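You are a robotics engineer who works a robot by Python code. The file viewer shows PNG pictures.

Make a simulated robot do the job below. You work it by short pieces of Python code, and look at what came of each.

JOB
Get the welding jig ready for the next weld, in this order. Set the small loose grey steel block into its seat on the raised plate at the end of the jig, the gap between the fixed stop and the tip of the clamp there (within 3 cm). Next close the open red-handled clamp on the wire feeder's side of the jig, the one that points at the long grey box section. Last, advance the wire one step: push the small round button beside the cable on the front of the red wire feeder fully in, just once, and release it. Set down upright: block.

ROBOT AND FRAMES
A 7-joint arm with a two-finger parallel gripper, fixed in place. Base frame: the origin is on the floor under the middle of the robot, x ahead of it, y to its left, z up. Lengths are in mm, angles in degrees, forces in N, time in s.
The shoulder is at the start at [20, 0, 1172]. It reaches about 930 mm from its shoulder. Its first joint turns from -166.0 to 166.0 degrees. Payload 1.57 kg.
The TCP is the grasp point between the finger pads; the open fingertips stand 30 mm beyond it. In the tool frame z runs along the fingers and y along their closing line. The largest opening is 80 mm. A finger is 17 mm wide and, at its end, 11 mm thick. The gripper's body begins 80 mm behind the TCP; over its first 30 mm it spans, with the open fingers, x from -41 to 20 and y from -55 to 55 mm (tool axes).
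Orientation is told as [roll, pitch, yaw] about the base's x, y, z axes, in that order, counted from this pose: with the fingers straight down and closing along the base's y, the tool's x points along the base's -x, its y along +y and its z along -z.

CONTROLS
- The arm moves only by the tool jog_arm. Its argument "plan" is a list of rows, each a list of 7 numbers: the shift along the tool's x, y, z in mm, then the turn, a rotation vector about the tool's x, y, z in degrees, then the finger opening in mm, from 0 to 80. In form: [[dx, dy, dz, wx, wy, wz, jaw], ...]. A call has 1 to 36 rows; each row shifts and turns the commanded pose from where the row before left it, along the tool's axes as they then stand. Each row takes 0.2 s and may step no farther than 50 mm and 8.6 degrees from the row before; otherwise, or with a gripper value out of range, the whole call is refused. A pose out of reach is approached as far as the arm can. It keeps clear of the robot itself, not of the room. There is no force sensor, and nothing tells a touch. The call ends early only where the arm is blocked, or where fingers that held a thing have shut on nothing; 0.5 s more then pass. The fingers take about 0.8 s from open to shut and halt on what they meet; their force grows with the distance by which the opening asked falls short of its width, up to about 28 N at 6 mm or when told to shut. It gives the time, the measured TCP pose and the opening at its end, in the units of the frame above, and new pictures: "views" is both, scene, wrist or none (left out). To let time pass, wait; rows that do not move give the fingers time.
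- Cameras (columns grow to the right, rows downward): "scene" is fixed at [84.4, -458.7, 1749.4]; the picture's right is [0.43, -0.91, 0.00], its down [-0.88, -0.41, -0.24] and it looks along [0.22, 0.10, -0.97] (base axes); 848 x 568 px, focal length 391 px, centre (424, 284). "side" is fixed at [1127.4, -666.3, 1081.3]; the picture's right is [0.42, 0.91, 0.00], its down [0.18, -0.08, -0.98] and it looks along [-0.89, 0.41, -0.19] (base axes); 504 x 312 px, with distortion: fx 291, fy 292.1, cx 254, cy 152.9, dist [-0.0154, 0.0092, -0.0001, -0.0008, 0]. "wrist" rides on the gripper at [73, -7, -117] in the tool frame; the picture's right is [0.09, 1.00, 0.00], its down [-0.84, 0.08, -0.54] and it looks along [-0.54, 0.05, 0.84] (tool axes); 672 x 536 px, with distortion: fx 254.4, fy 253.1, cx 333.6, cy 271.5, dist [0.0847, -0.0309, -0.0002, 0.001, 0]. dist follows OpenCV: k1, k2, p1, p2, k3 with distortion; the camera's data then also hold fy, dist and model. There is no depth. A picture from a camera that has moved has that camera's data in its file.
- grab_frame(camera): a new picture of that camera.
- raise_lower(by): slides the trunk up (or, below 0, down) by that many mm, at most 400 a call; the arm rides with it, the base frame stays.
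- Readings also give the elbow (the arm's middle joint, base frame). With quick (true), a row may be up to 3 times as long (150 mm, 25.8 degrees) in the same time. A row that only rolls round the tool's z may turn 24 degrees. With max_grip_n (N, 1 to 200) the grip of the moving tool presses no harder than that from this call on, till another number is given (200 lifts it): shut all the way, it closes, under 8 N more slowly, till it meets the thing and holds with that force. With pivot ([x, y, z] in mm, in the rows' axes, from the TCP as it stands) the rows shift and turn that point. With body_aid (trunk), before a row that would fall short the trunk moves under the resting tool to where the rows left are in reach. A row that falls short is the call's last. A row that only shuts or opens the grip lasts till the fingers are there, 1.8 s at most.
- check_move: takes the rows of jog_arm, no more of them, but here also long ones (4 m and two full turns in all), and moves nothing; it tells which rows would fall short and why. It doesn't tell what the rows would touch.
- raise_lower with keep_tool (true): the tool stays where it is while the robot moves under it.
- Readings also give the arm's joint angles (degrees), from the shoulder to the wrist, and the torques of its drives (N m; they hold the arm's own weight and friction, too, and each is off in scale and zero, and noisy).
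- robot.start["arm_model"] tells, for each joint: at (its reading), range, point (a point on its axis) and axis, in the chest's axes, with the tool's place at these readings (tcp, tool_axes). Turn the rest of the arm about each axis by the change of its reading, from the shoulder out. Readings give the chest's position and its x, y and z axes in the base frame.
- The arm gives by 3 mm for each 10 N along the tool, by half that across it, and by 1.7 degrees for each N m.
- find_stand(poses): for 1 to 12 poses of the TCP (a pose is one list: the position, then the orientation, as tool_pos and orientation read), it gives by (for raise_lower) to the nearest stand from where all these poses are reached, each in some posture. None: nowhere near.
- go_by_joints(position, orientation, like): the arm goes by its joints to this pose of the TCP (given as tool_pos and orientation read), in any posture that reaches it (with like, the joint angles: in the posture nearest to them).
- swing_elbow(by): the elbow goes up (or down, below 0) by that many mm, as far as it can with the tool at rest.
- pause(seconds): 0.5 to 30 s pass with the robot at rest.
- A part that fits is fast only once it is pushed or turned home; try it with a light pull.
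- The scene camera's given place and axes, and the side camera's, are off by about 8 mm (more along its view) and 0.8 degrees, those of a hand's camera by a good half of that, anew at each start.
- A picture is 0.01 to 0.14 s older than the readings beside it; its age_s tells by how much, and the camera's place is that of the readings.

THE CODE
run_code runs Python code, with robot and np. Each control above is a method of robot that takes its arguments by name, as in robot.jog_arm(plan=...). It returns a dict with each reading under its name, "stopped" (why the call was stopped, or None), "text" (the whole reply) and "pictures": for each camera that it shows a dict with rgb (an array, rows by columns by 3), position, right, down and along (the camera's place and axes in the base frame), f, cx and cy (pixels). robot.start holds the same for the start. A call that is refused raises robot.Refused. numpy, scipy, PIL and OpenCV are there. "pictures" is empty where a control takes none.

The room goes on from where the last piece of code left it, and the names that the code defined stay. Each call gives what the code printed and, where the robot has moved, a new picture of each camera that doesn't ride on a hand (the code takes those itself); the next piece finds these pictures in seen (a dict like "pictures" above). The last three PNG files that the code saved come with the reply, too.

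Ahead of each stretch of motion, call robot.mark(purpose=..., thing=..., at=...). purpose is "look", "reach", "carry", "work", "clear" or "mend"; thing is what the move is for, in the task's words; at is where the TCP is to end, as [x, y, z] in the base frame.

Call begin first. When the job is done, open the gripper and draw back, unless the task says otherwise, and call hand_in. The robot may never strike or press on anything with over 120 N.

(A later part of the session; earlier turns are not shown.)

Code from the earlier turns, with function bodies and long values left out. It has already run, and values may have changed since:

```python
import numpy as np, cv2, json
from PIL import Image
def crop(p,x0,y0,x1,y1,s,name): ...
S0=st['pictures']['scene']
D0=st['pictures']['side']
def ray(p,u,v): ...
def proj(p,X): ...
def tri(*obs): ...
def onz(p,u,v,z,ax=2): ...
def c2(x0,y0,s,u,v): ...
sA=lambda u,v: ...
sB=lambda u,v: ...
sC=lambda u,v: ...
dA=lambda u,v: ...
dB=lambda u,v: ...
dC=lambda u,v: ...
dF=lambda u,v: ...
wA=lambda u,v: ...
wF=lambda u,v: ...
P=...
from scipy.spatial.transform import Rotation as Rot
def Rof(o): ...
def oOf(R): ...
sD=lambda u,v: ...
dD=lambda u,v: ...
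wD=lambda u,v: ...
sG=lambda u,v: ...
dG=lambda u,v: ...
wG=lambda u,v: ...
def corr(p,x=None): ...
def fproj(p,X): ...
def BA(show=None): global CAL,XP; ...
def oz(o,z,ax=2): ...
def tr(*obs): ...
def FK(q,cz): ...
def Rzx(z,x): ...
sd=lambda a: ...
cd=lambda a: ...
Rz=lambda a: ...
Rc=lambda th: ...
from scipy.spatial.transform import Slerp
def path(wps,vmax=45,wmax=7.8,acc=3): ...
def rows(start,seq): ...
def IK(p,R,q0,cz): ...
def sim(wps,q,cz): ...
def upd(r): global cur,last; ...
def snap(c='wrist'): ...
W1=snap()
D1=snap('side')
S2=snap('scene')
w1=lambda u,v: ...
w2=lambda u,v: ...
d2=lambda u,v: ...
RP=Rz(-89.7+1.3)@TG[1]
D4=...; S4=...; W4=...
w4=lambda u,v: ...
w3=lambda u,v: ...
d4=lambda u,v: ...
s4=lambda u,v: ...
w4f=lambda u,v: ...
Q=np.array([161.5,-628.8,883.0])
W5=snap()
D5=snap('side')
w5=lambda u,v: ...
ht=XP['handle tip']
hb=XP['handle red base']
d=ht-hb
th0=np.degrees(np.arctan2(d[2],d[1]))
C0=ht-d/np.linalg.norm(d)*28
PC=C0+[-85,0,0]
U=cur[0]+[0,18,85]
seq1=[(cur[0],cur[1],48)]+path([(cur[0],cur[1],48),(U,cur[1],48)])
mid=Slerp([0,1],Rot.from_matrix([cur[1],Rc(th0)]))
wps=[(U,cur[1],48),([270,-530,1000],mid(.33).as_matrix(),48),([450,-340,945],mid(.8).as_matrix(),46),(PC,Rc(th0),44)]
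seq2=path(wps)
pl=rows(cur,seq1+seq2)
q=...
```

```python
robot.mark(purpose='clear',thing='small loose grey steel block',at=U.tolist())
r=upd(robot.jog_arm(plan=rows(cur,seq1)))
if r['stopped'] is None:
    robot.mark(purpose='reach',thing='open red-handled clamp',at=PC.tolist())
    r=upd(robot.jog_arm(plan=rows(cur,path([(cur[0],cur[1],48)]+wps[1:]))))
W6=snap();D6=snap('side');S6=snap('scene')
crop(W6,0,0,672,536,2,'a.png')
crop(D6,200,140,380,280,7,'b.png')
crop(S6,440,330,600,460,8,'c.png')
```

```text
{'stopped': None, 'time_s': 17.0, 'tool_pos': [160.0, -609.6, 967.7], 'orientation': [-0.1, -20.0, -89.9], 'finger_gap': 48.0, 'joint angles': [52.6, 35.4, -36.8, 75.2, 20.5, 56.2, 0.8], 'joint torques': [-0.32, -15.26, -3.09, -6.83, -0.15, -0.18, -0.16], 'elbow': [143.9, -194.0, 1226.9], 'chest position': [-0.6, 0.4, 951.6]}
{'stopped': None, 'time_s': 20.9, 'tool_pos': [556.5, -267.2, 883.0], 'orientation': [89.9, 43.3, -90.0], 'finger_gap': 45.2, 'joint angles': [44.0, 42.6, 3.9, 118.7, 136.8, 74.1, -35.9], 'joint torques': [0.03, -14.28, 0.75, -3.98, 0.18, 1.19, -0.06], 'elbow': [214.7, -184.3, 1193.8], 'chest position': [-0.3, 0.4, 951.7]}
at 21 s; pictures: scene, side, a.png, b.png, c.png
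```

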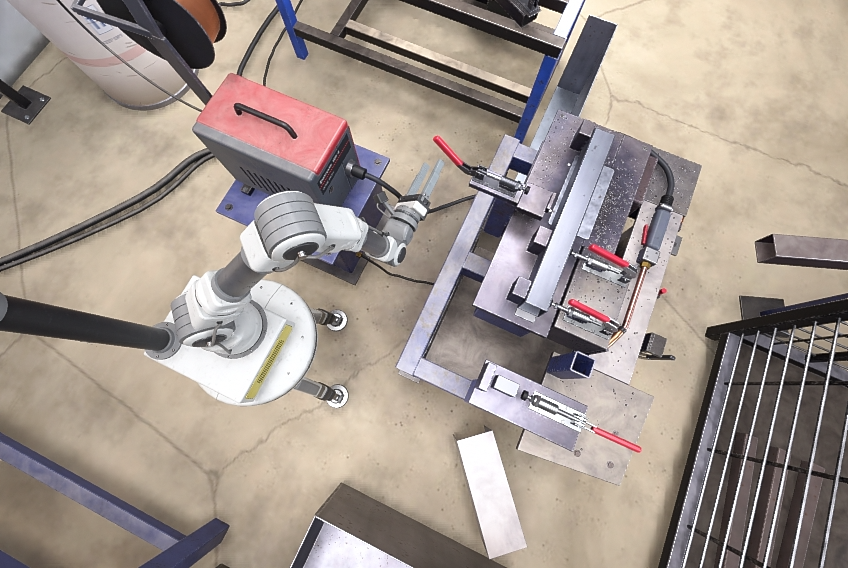

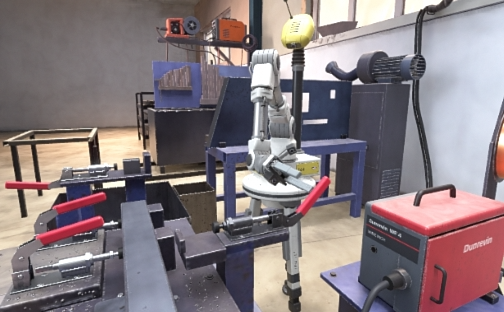

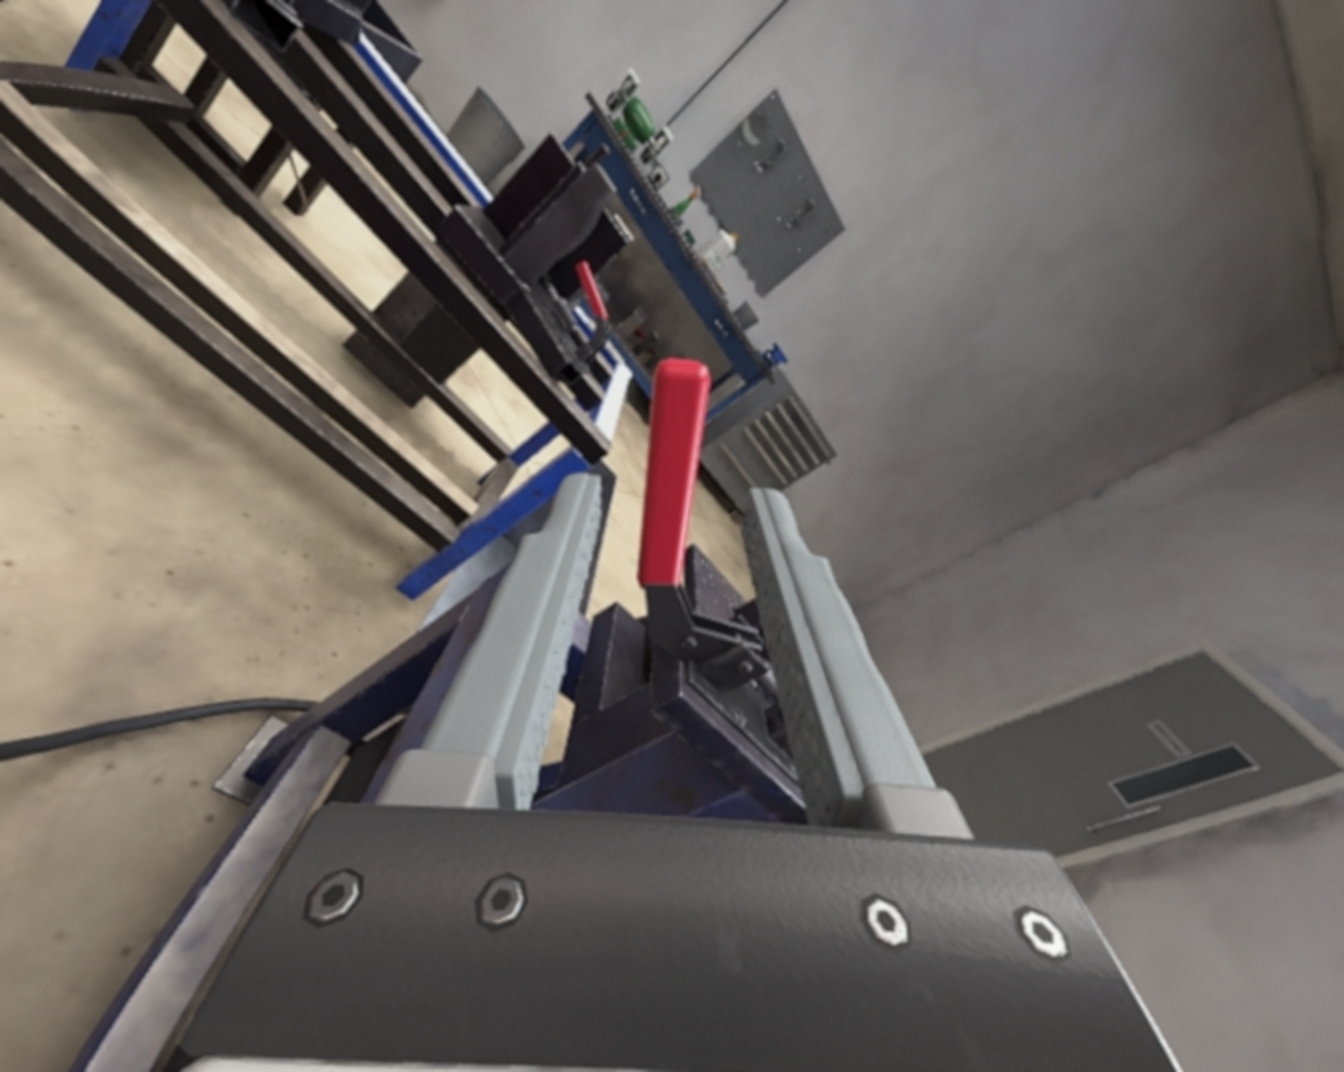

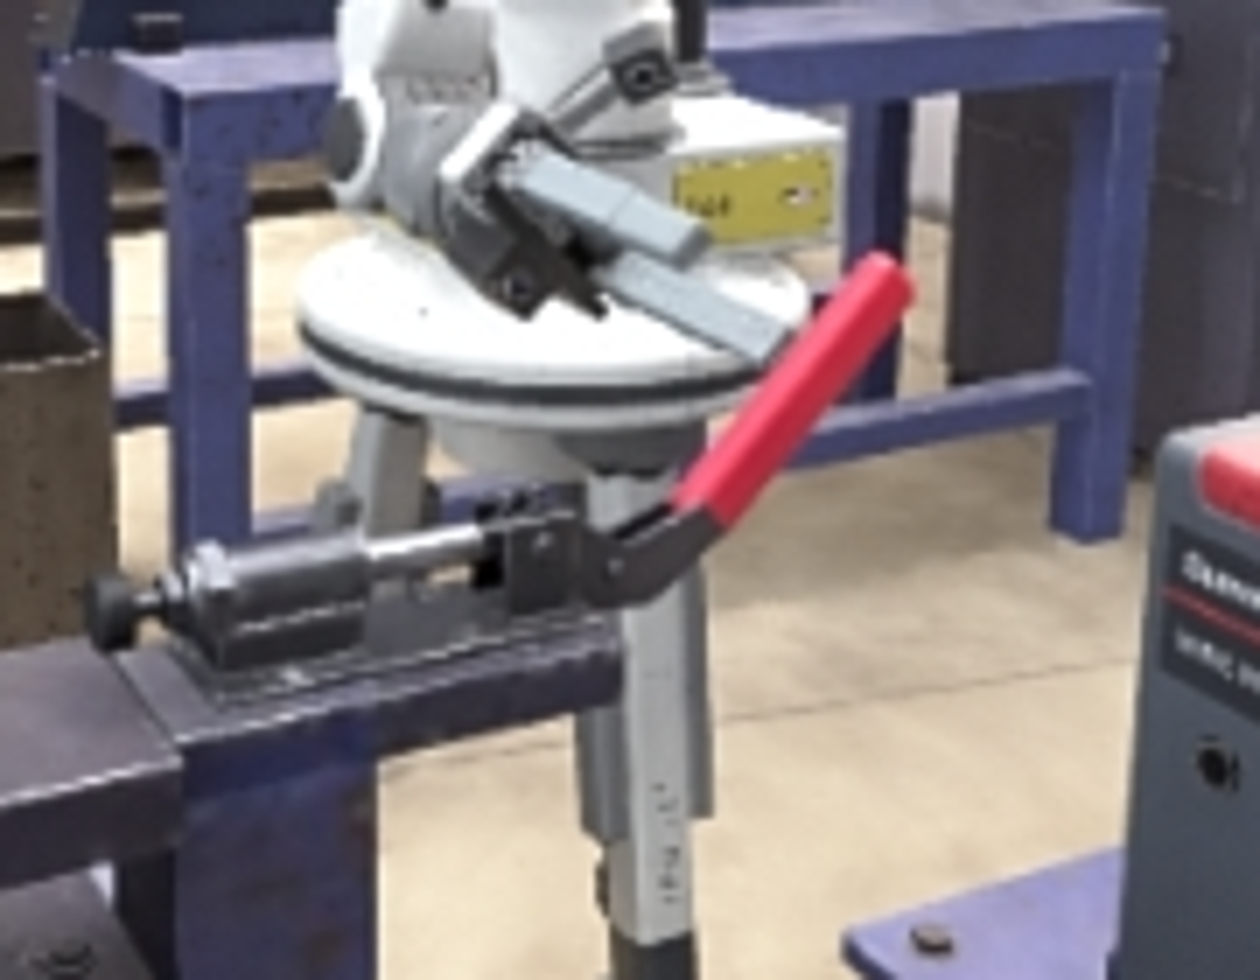

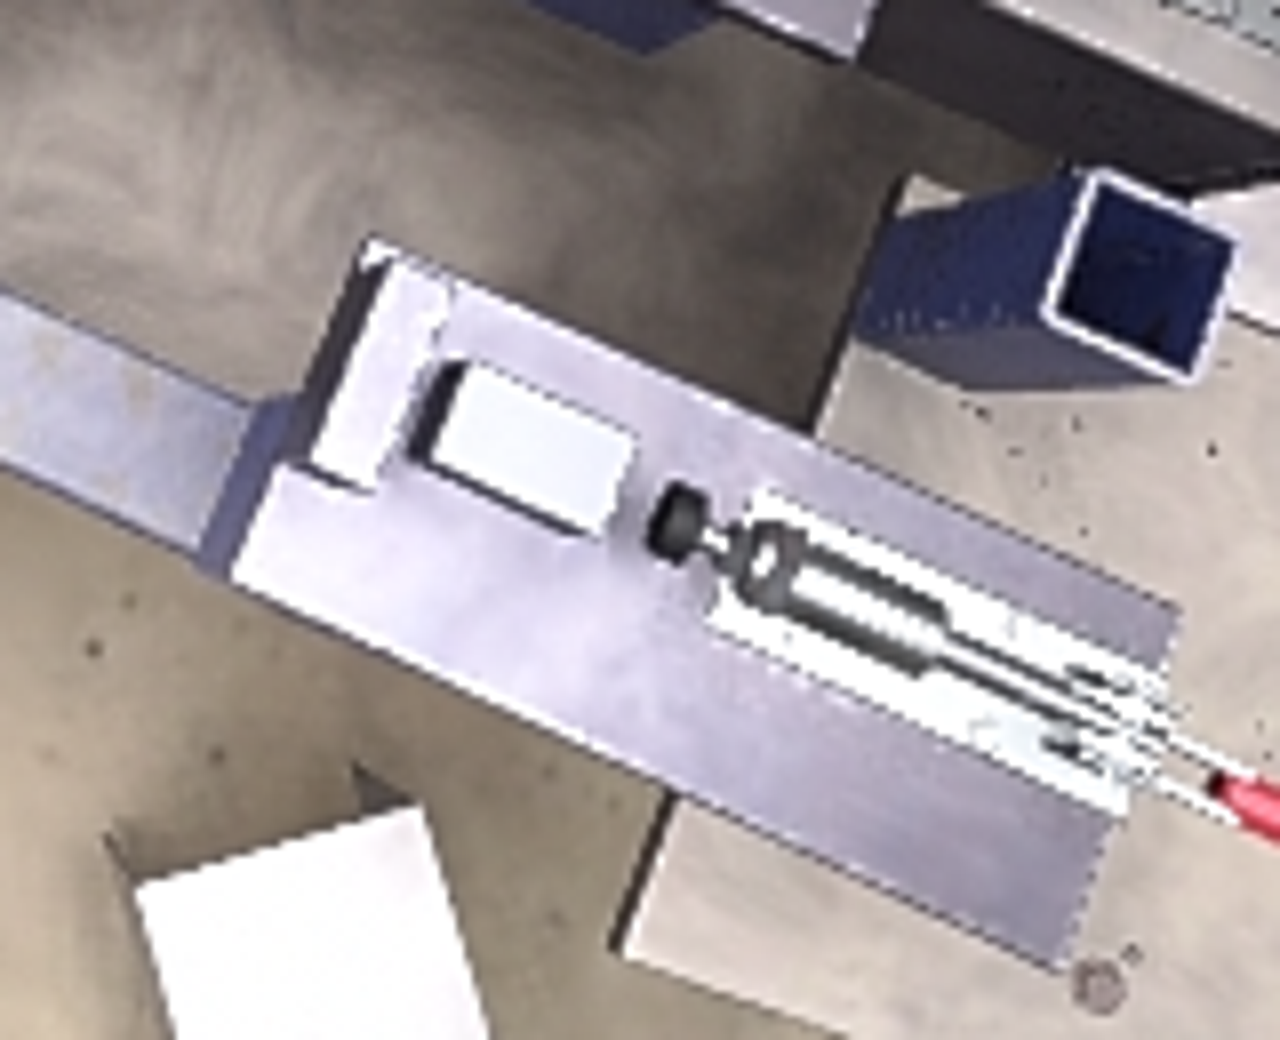

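```python
def cropg(p,x0,y0,x1,y1,s,name,g=.6):
    a=(255*(p['rgb'][y0:y1,x0:x1]/255.)**g).astype(np.uint8)
    Image.fromarray(a).resize(((x1-x0)*s,(y1-y0)*s),Image.BICUBIC).save(name)
cropg(W6,295,170,415,370,6,'a.png')
cropg(W4,450,190,672,320,6,'b.png',.8)
w6f=lambda u,v:(W6,*c2(0,0,2,u,v))
for x in (625,628,631): print(x,'hinge',oz(w6f(746,667),x,0),'pin',oz(w6f(690,643),x+3,0))
for x in (651,654,657): print(x,'hinge',oz(dC(822,400),x,0),'pin',oz(dC(897,425),x-3,0))
print('tip',tr(w6f(683,368),sB(113,195),dC(1172,132)),'base',oz(w6f(660,585),634,0))
d6=lambda u,v:(D6,*c2(200,140,7,u,v))
print('cam in side',((fproj(corr(D6),corr(W6)['position'])-[200,140]+.5)*7),'tips',[((fproj(corr(D6),cur[0]+cur[1]@[0,s*28,30])-[200,140]+.5)*7).round() for s in(1,-1)])
```

```text
625 hinge [ 625.  -376.7  845.1] pin [ 628.  -349.8  831.1]
628 hinge [ 628.  -379.5  843.6] pin [ 631.  -352.1  829.5]
631 hinge [ 631.  -382.4  842.2] pin [ 634.  -354.5  827.9]
651 hinge [ 651.  -378.6  839. ] pin [ 648.  -350.7  824.9]
654 hinge [ 654.  -380.3  840.4] pin [ 651.  -352.6  826.5]
657 hinge [ 657.  -382.   841.9] pin [ 654.  -354.4  828. ]
tip (array([ 640.3, -247. ,  903.2]), [1.4, 0.7, 1.1]) base [ 634.  -317.   838.5]
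cam in side [664.39818216  74.48800117] tips [array([693., 241.]), array([782., 344.])]
at 21 s; pictures: a.png, b.png
```

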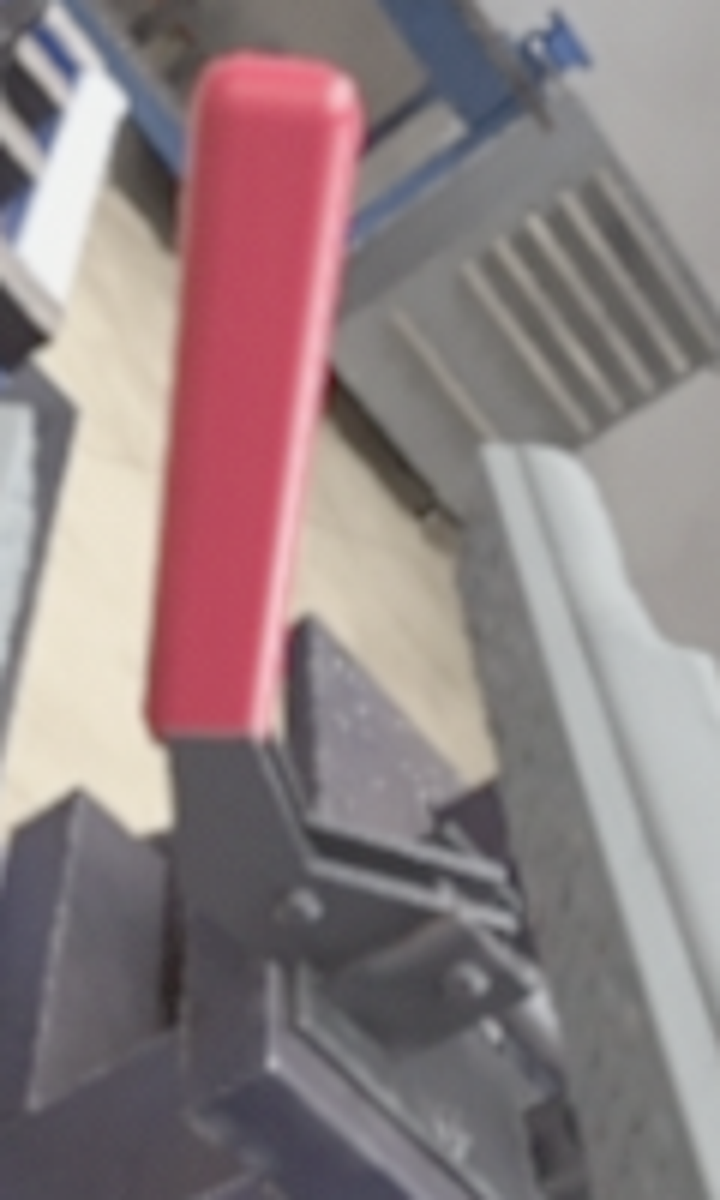

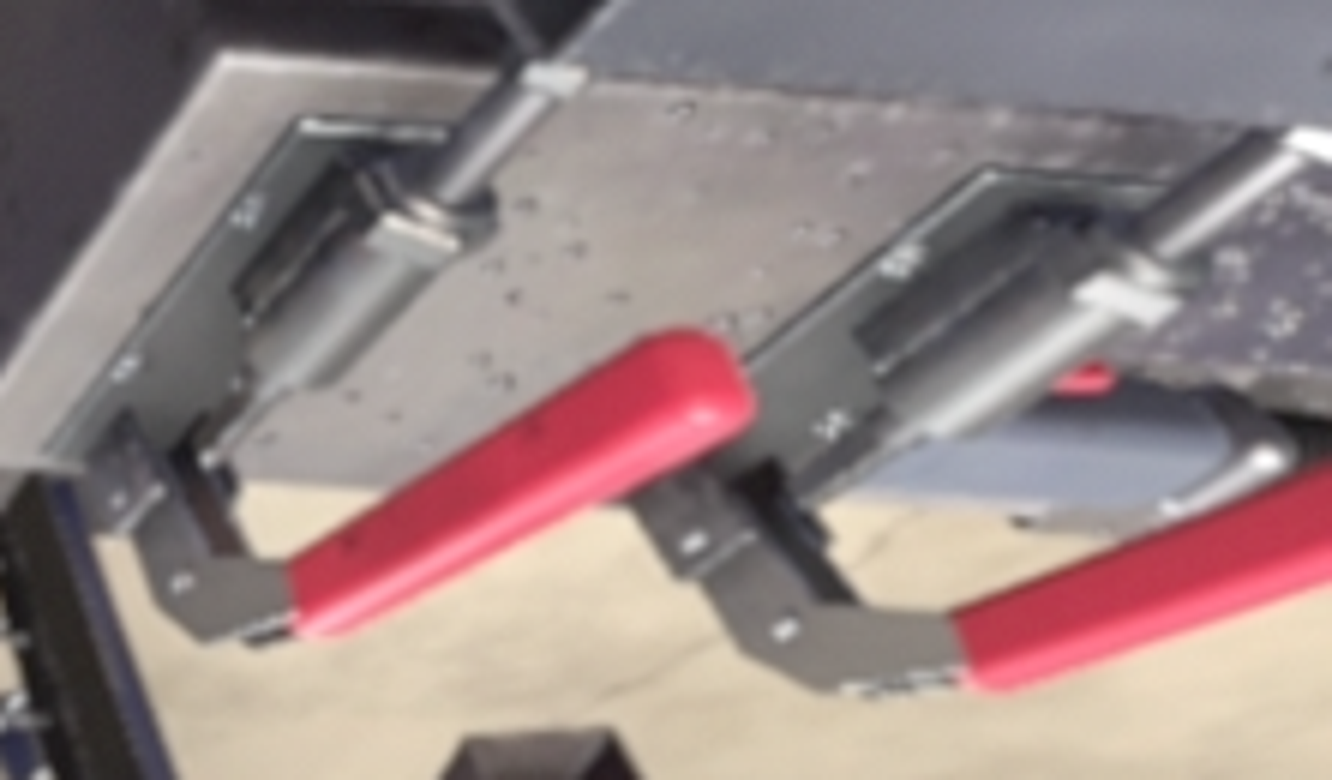

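```python
HG=np.array([0,-380,842.])
Rx=lambda a:Rot.from_euler('x',a,degrees=True).as_matrix()
C1=np.array([630,-267.3,884.3]);RC=Rc(43.2)
def arc(p,R,angs,j=0): return [(HG+Rx(a)@(p-HG),Rx(a)@R,j) for a in angs]
def ease(tot,step,acc=3):
    n=1
    while True:
        v=np.array([min(1,(i+1)/acc,(n-i)/acc) for i in range(n)])
        if v.sum()*step>=abs(tot):return np.cumsum(v)/v.sum()*tot
        n+=1
s1=path([(cur[0],cur[1],44),(C1,RC,36)],vmax=35)+[(C1,RC,0)]
ck=robot.check_move(plan=rows(cur,s1+arc(C1,RC,ease(132,8))));print(ck['text'])
if 'every row' in ck['text']:
    robot.mark(purpose='reach',thing='open red-handled clamp',at=C1.tolist())
    r=upd(robot.jog_arm(plan=rows(cur,s1)))
    W7=snap();D7=snap('side')
    crop(W7,168,134,504,402,4,'a.png');crop(D7,200,140,380,280,7,'b.png')
```

```text
every row is in reach
{'stopped': None, 'time_s': 22.7, 'tool_pos': [629.9, -266.3, 884.0], 'orientation': [90.0, 43.5, -89.8], 'finger_gap': 20.7, 'joint angles': [39.5, 47.1, 6.0, 106.6, 140.7, 66.3, -33.6], 'joint torques': [0.57, -16.06, 0.76, -5.43, 0.25, 1.24, -0.22], 'elbow': [243.7, -181.2, 1173.8], 'chest position': [-0.3, 0.4, 951.7]}
at 23 s; pictures: scene, side, a.png, b.png
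```

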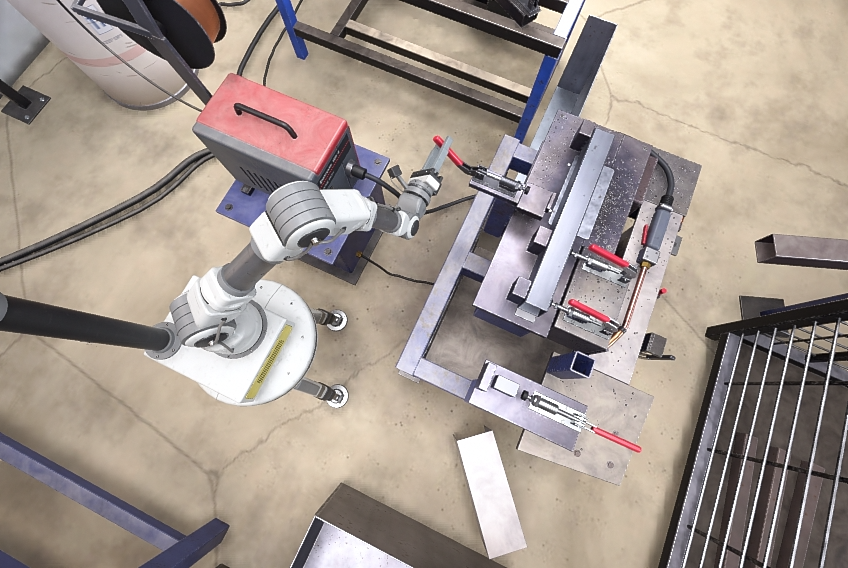

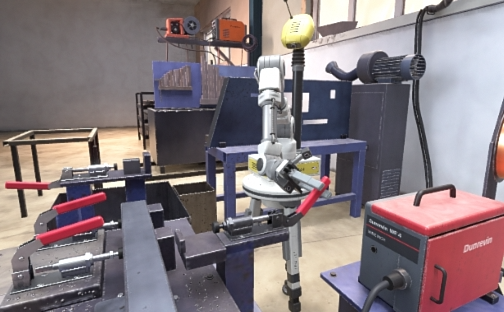

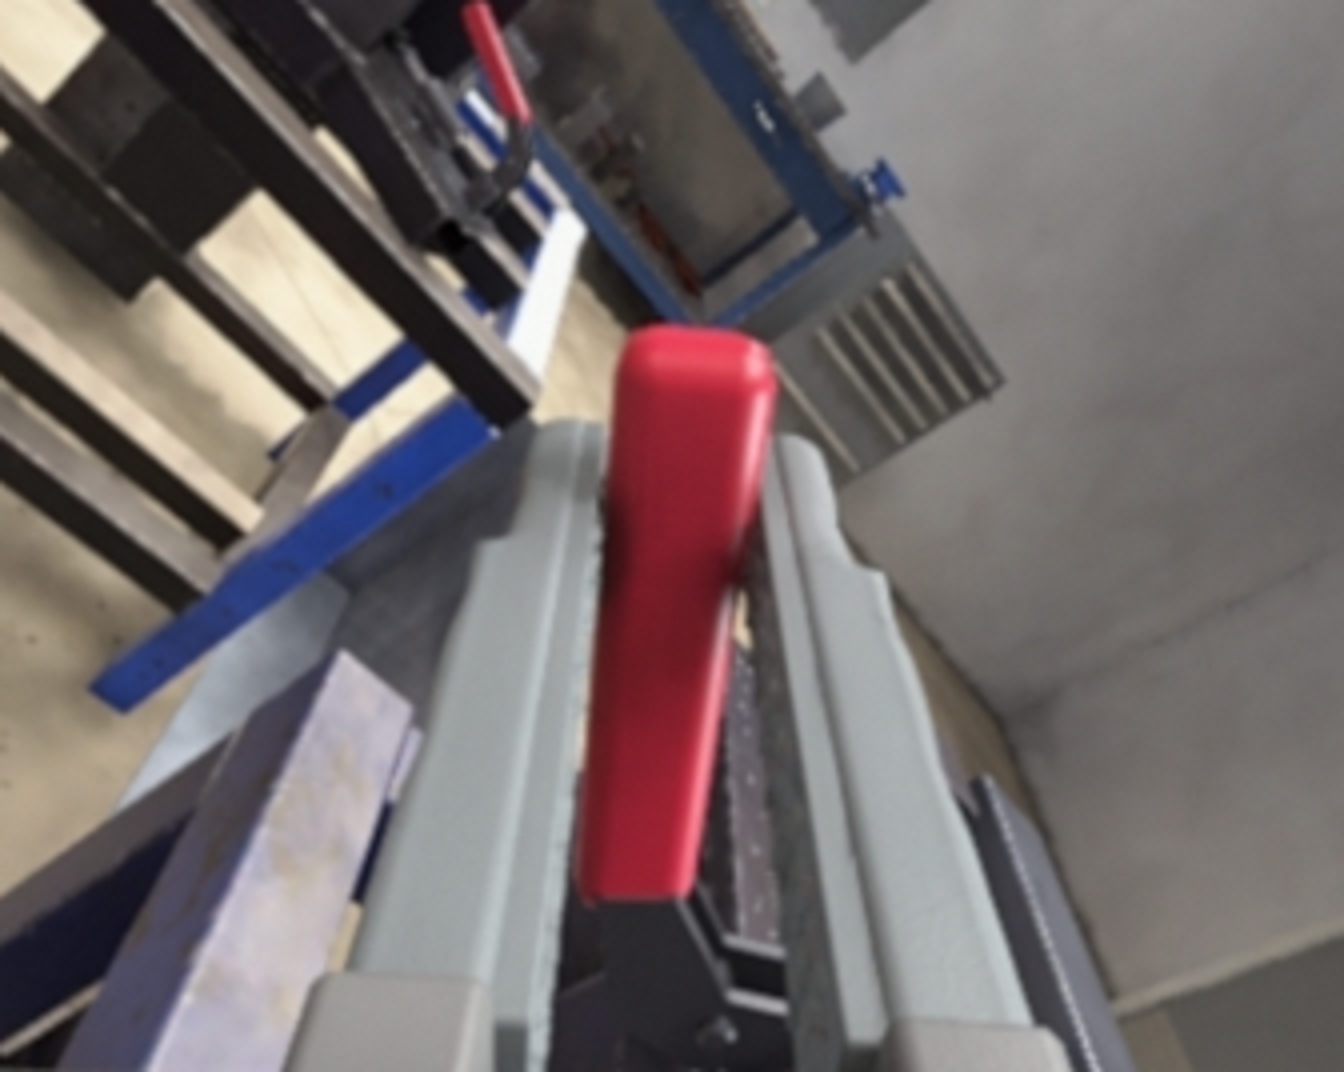

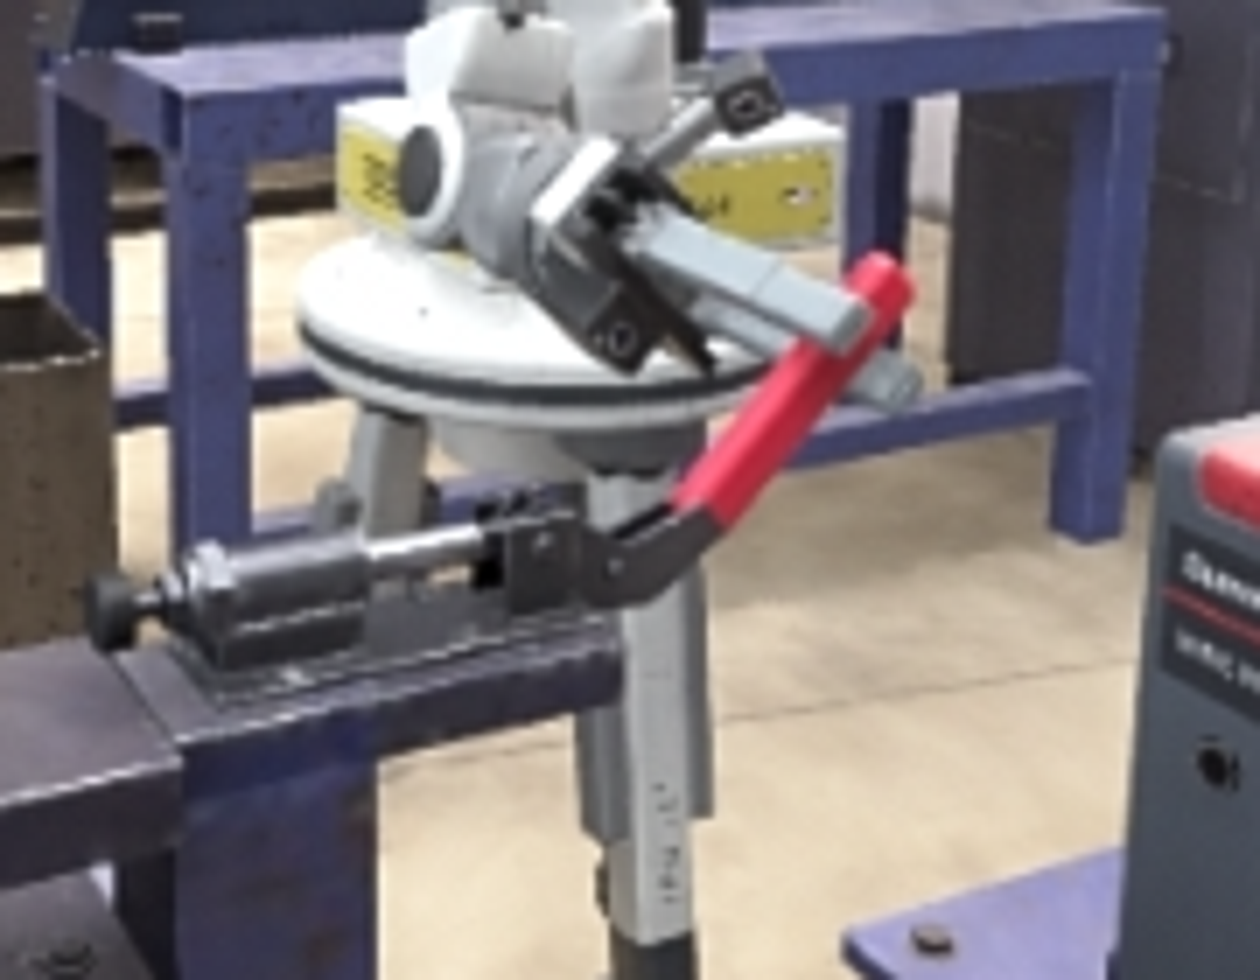

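```python
CS=cur
sq=arc(CS[0],CS[1],ease(122,7.5,4))
robot.mark(purpose='work',thing='open red-handled clamp',at=sq[-1][0].tolist())
r=upd(robot.jog_arm(plan=rows(cur,sq)))
def ang():
    a=CS[0]-HG;b=cur[0]-HG
    print('turned',np.degrees(np.arctan2(b[2],b[1])-np.arctan2(a[2],a[1])),'radius',np.hypot(*a[1:]),np.hypot(*b[1:]),'roll',np.degrees(Rot.from_matrix(cur[1]@CS[1].T).as_rotvec()))
print(sq[-1][0]);ang()
W8=snap();D8=snap('side')
crop(W8,168,134,504,402,4,'a.png');crop(D8,140,130,320,280,7,'b.png')
```

```text
{'stopped': None, 'time_s': 27.2, 'tool_pos': [630.3, -475.2, 912.8], 'orientation': [-89.9, 14.8, 90.1], 'finger_gap': 20.7, 'joint angles': [63.2, 61.6, 22.0, 70.0, 104.2, 50.4, 113.8], 'joint torques': [4.09, -23.17, 2.89, -10.55, 1.9, 1.54, 0.06], 'elbow': [178.9, -289.5, 1095.1], 'chest position': [0.2, 0.4, 951.7]}
[ 629.9        -475.86984038  916.16645944]
turned 123.08802734666992 radius 121.2092818228043 118.64097100074659 roll [121.699517     0.34874853  -0.17704419]
at 27 s; pictures: scene, side, a.png, b.png
```

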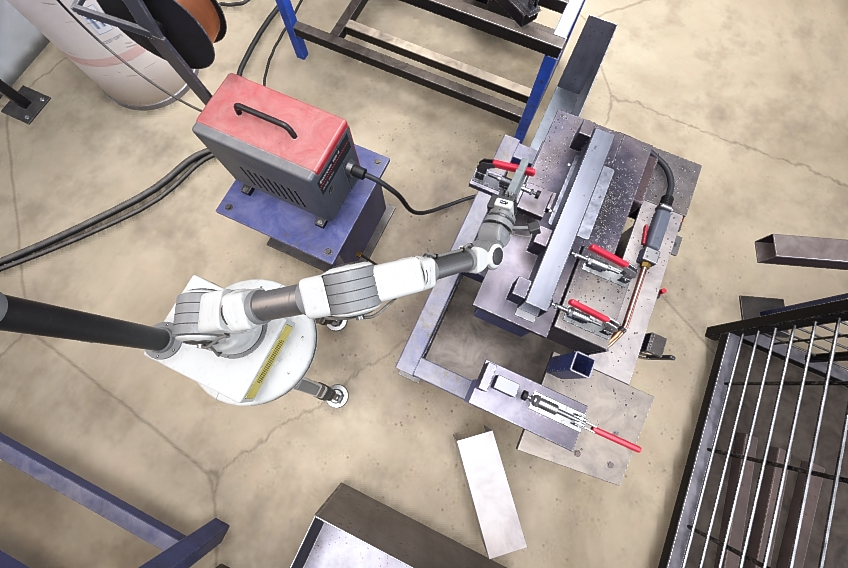

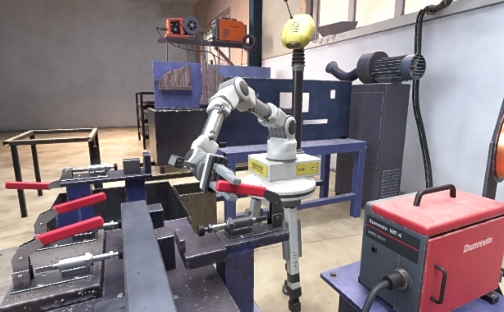

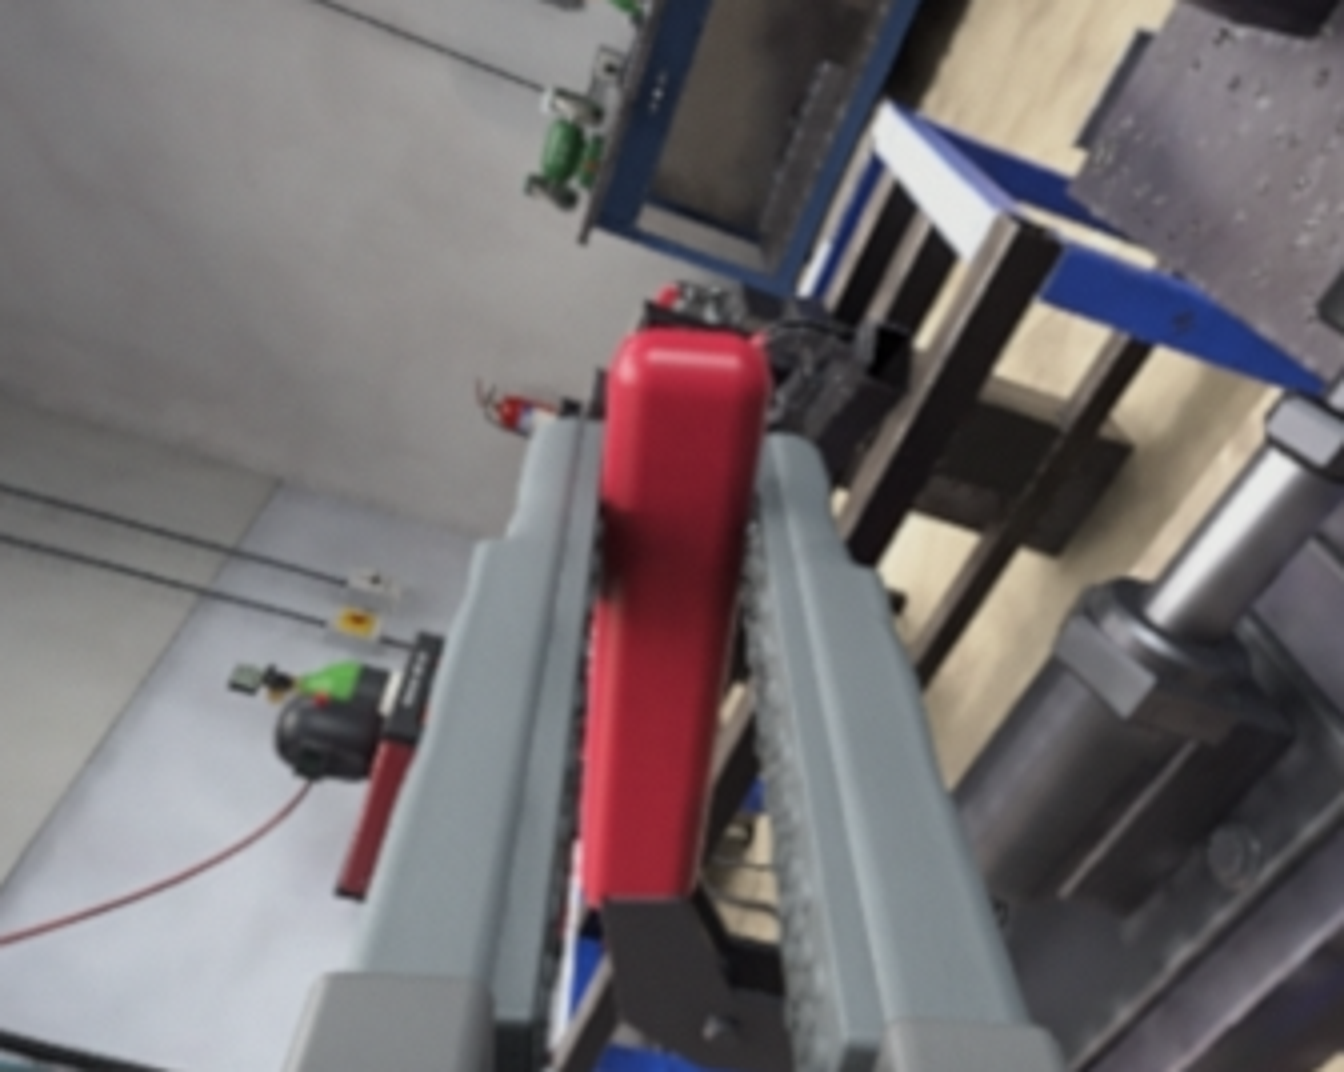

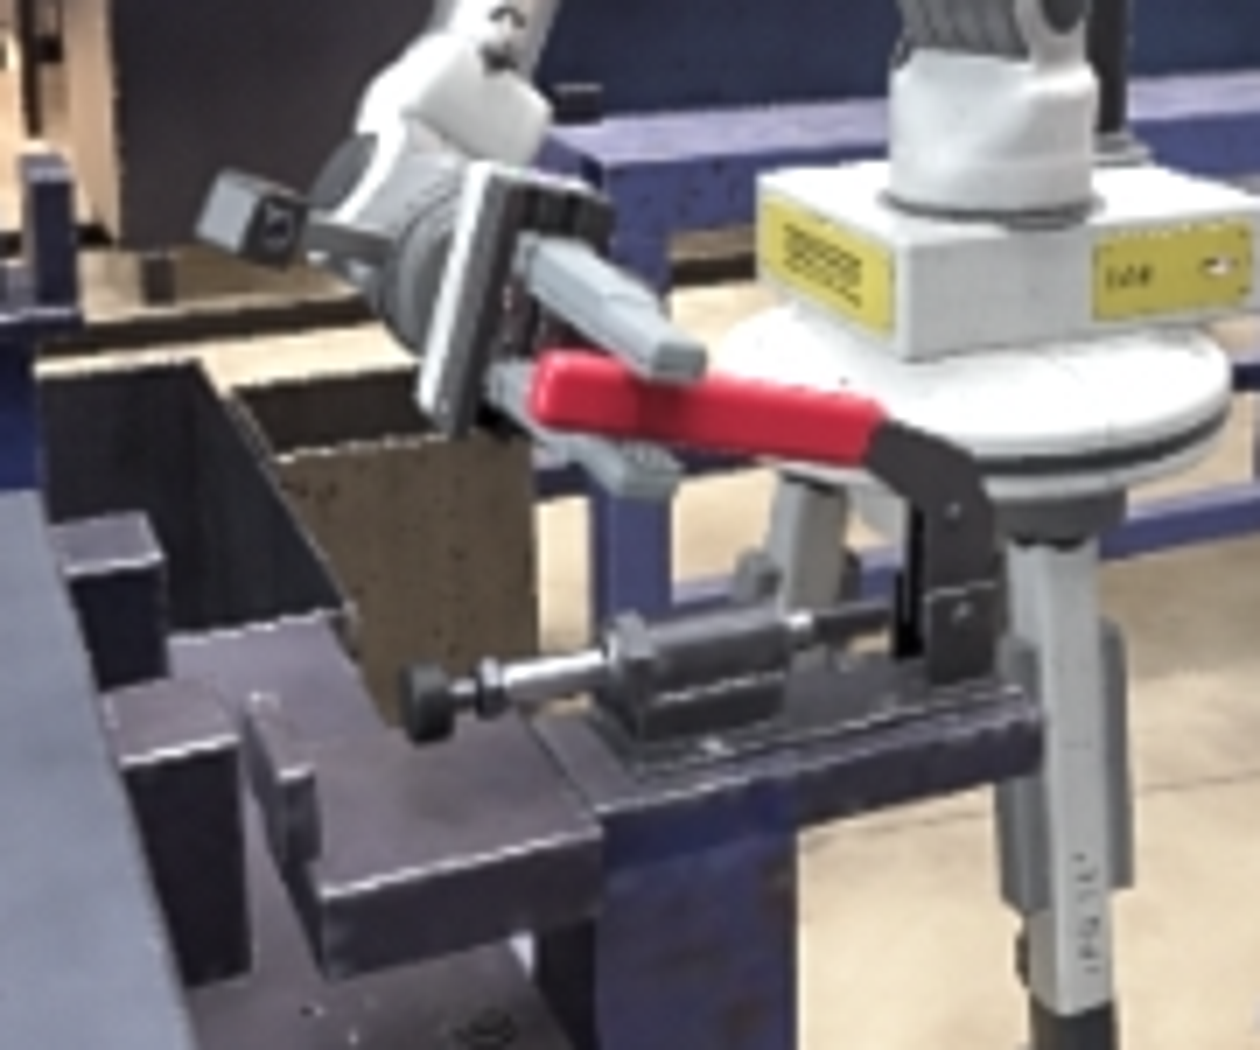

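```python
cmd=sq[-1]
sq2=[(HG+(p-HG)*[1,k,k],R,j) for (p,R,j),k in zip(arc(CS[0],CS[1],[124,126,127.5]),[.993,.987,.985])]
robot.mark(purpose='work',thing='open red-handled clamp',at=sq2[-1][0].tolist())
r=upd(robot.jog_arm(plan=rows(cmd,sq2)));cmd=sq2[-1]
print(cmd[0]);ang()
W9=snap();D9=snap('side')
crop(W9,168,134,504,402,4,'a.png');crop(D9,140,130,320,280,7,'b.png')
```

```text
{'stopped': None, 'time_s': 28.2, 'tool_pos': [629.9, -480.5, 908.2], 'orientation': [-90.2, 10.1, 89.8], 'finger_gap': 20.7, 'joint angles': [63.3, 63.0, 22.2, 68.6, 103.7, 50.5, 118.3], 'joint torques': [4.31, -19.62, 1.8, -7.35, 1.7, 0.62, 0.55], 'elbow': [180.0, -292.7, 1084.5], 'chest position': [0.0, 0.6, 951.9]}
[ 629.9        -480.99895955  905.66675035]
turned 126.35296124045777 radius 121.2092818228043 120.34404846106851 roll [ 1.26399671e+02 -7.10233037e-02  1.38567176e-02]
at 28 s; pictures: scene, side, a.png, b.png
```

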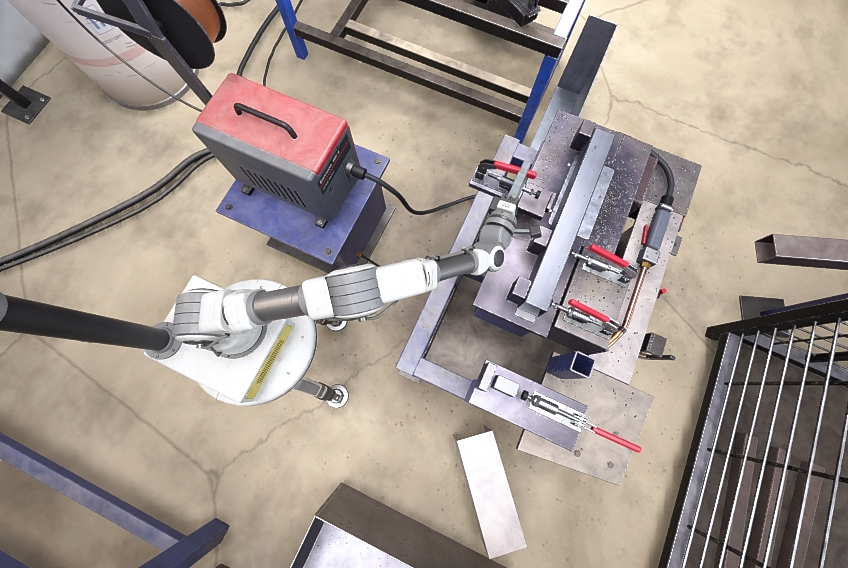

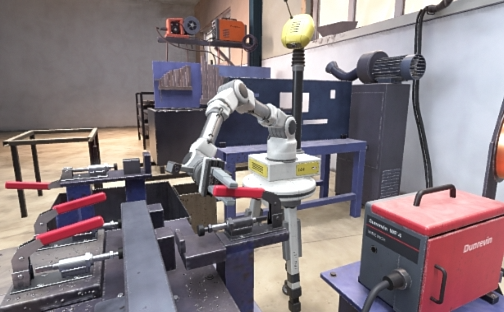

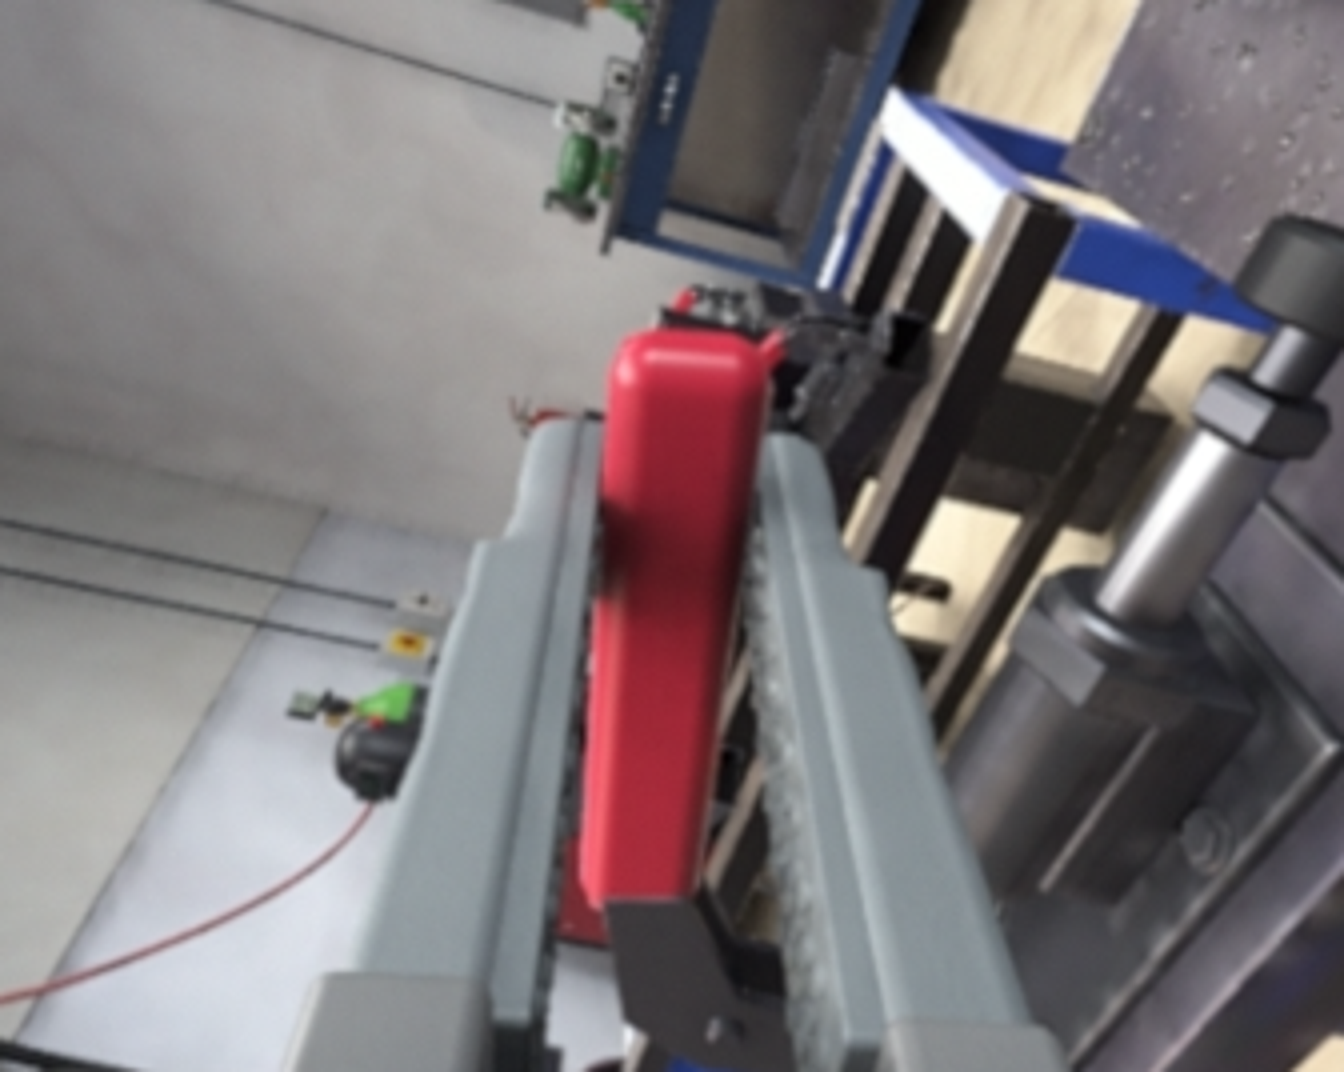

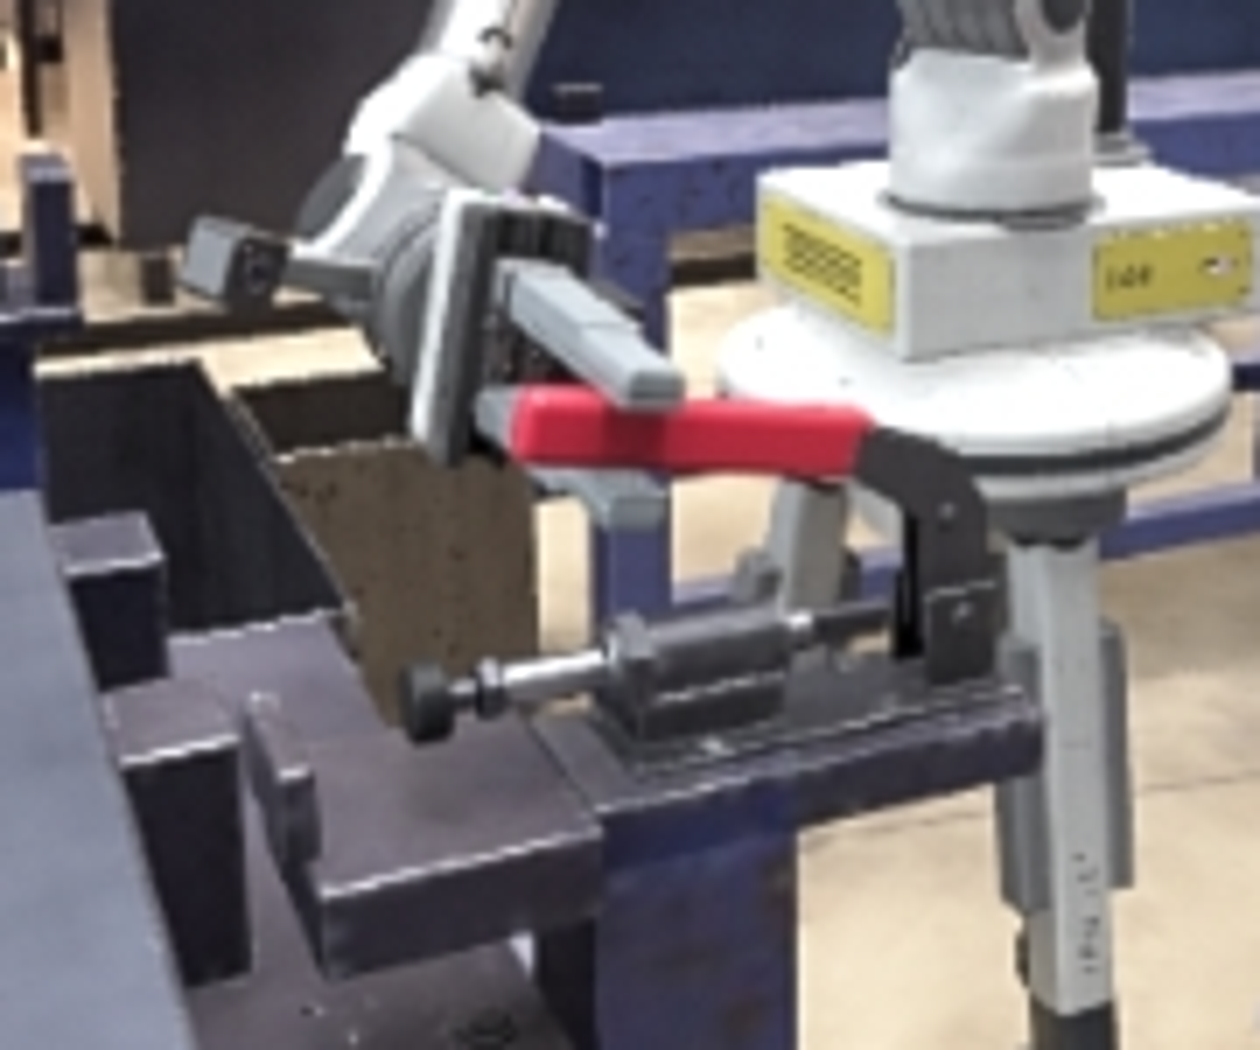

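```python
sq3=[(HG+(p-HG)*[1,.985,.985],R,j) for (p,R,j) in arc(CS[0],CS[1],[129.5])]
robot.mark(purpose='work',thing='open red-handled clamp',at=sq3[-1][0].tolist())
r=upd(robot.jog_arm(plan=rows(cmd,sq3)));cmd=sq3[-1]
print(cmd[0]);ang()
W10=snap();D10=snap('side')
crop(D10,140,130,320,280,7,'b.png')
# button close-ups, frames averaged
def avg(ps): 
    q=dict(ps[0]);q['rgb']=np.mean([p['rgb'] for p in ps],0).astype(np.uint8);return q
Da=avg([D0,D1,D4,D5,D6,D7,D8,D9,D10]);Sa=avg([S0,S4,S2,snap('scene')])
ims=[]
for p in (Da,Sa,W1):
    u,v=fproj(corr(p),XP['button']).round().astype(int)
    a=(255*(p['rgb'][v-14:v+14,u-12:u+12]/255.)**.6).astype(np.uint8);print(u-12,v-14)
    ims.append(np.array(Image.fromarray(a).resize((480,560),Image.BICUBIC)))
Image.fromarray(np.hstack(ims)).save('a.png')
```

```text
{'stopped': None, 'time_s': 28.7, 'tool_pos': [629.9, -480.8, 908.2], 'orientation': [-90.2, 8.6, 90.0], 'finger_gap': 20.9, 'joint angles': [63.4, 63.4, 22.3, 68.1, 103.3, 50.6, 120.2], 'joint torques': [5.06, -15.63, -0.7, -7.05, 1.74, -0.97, 0.63], 'elbow': [182.2, -293.6, 1084.4], 'chest position': [-1.0, 0.7, 952.4]}
[ 629.9        -483.15937126  902.10315343]
turned 126.43136722239122 radius 121.2092818228043 120.59469308389987 roll [127.89964954   0.14871786   0.12791754]
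361 234
319 175
366 234
at 29 s; pictures: scene, side, b.png, a.png
```

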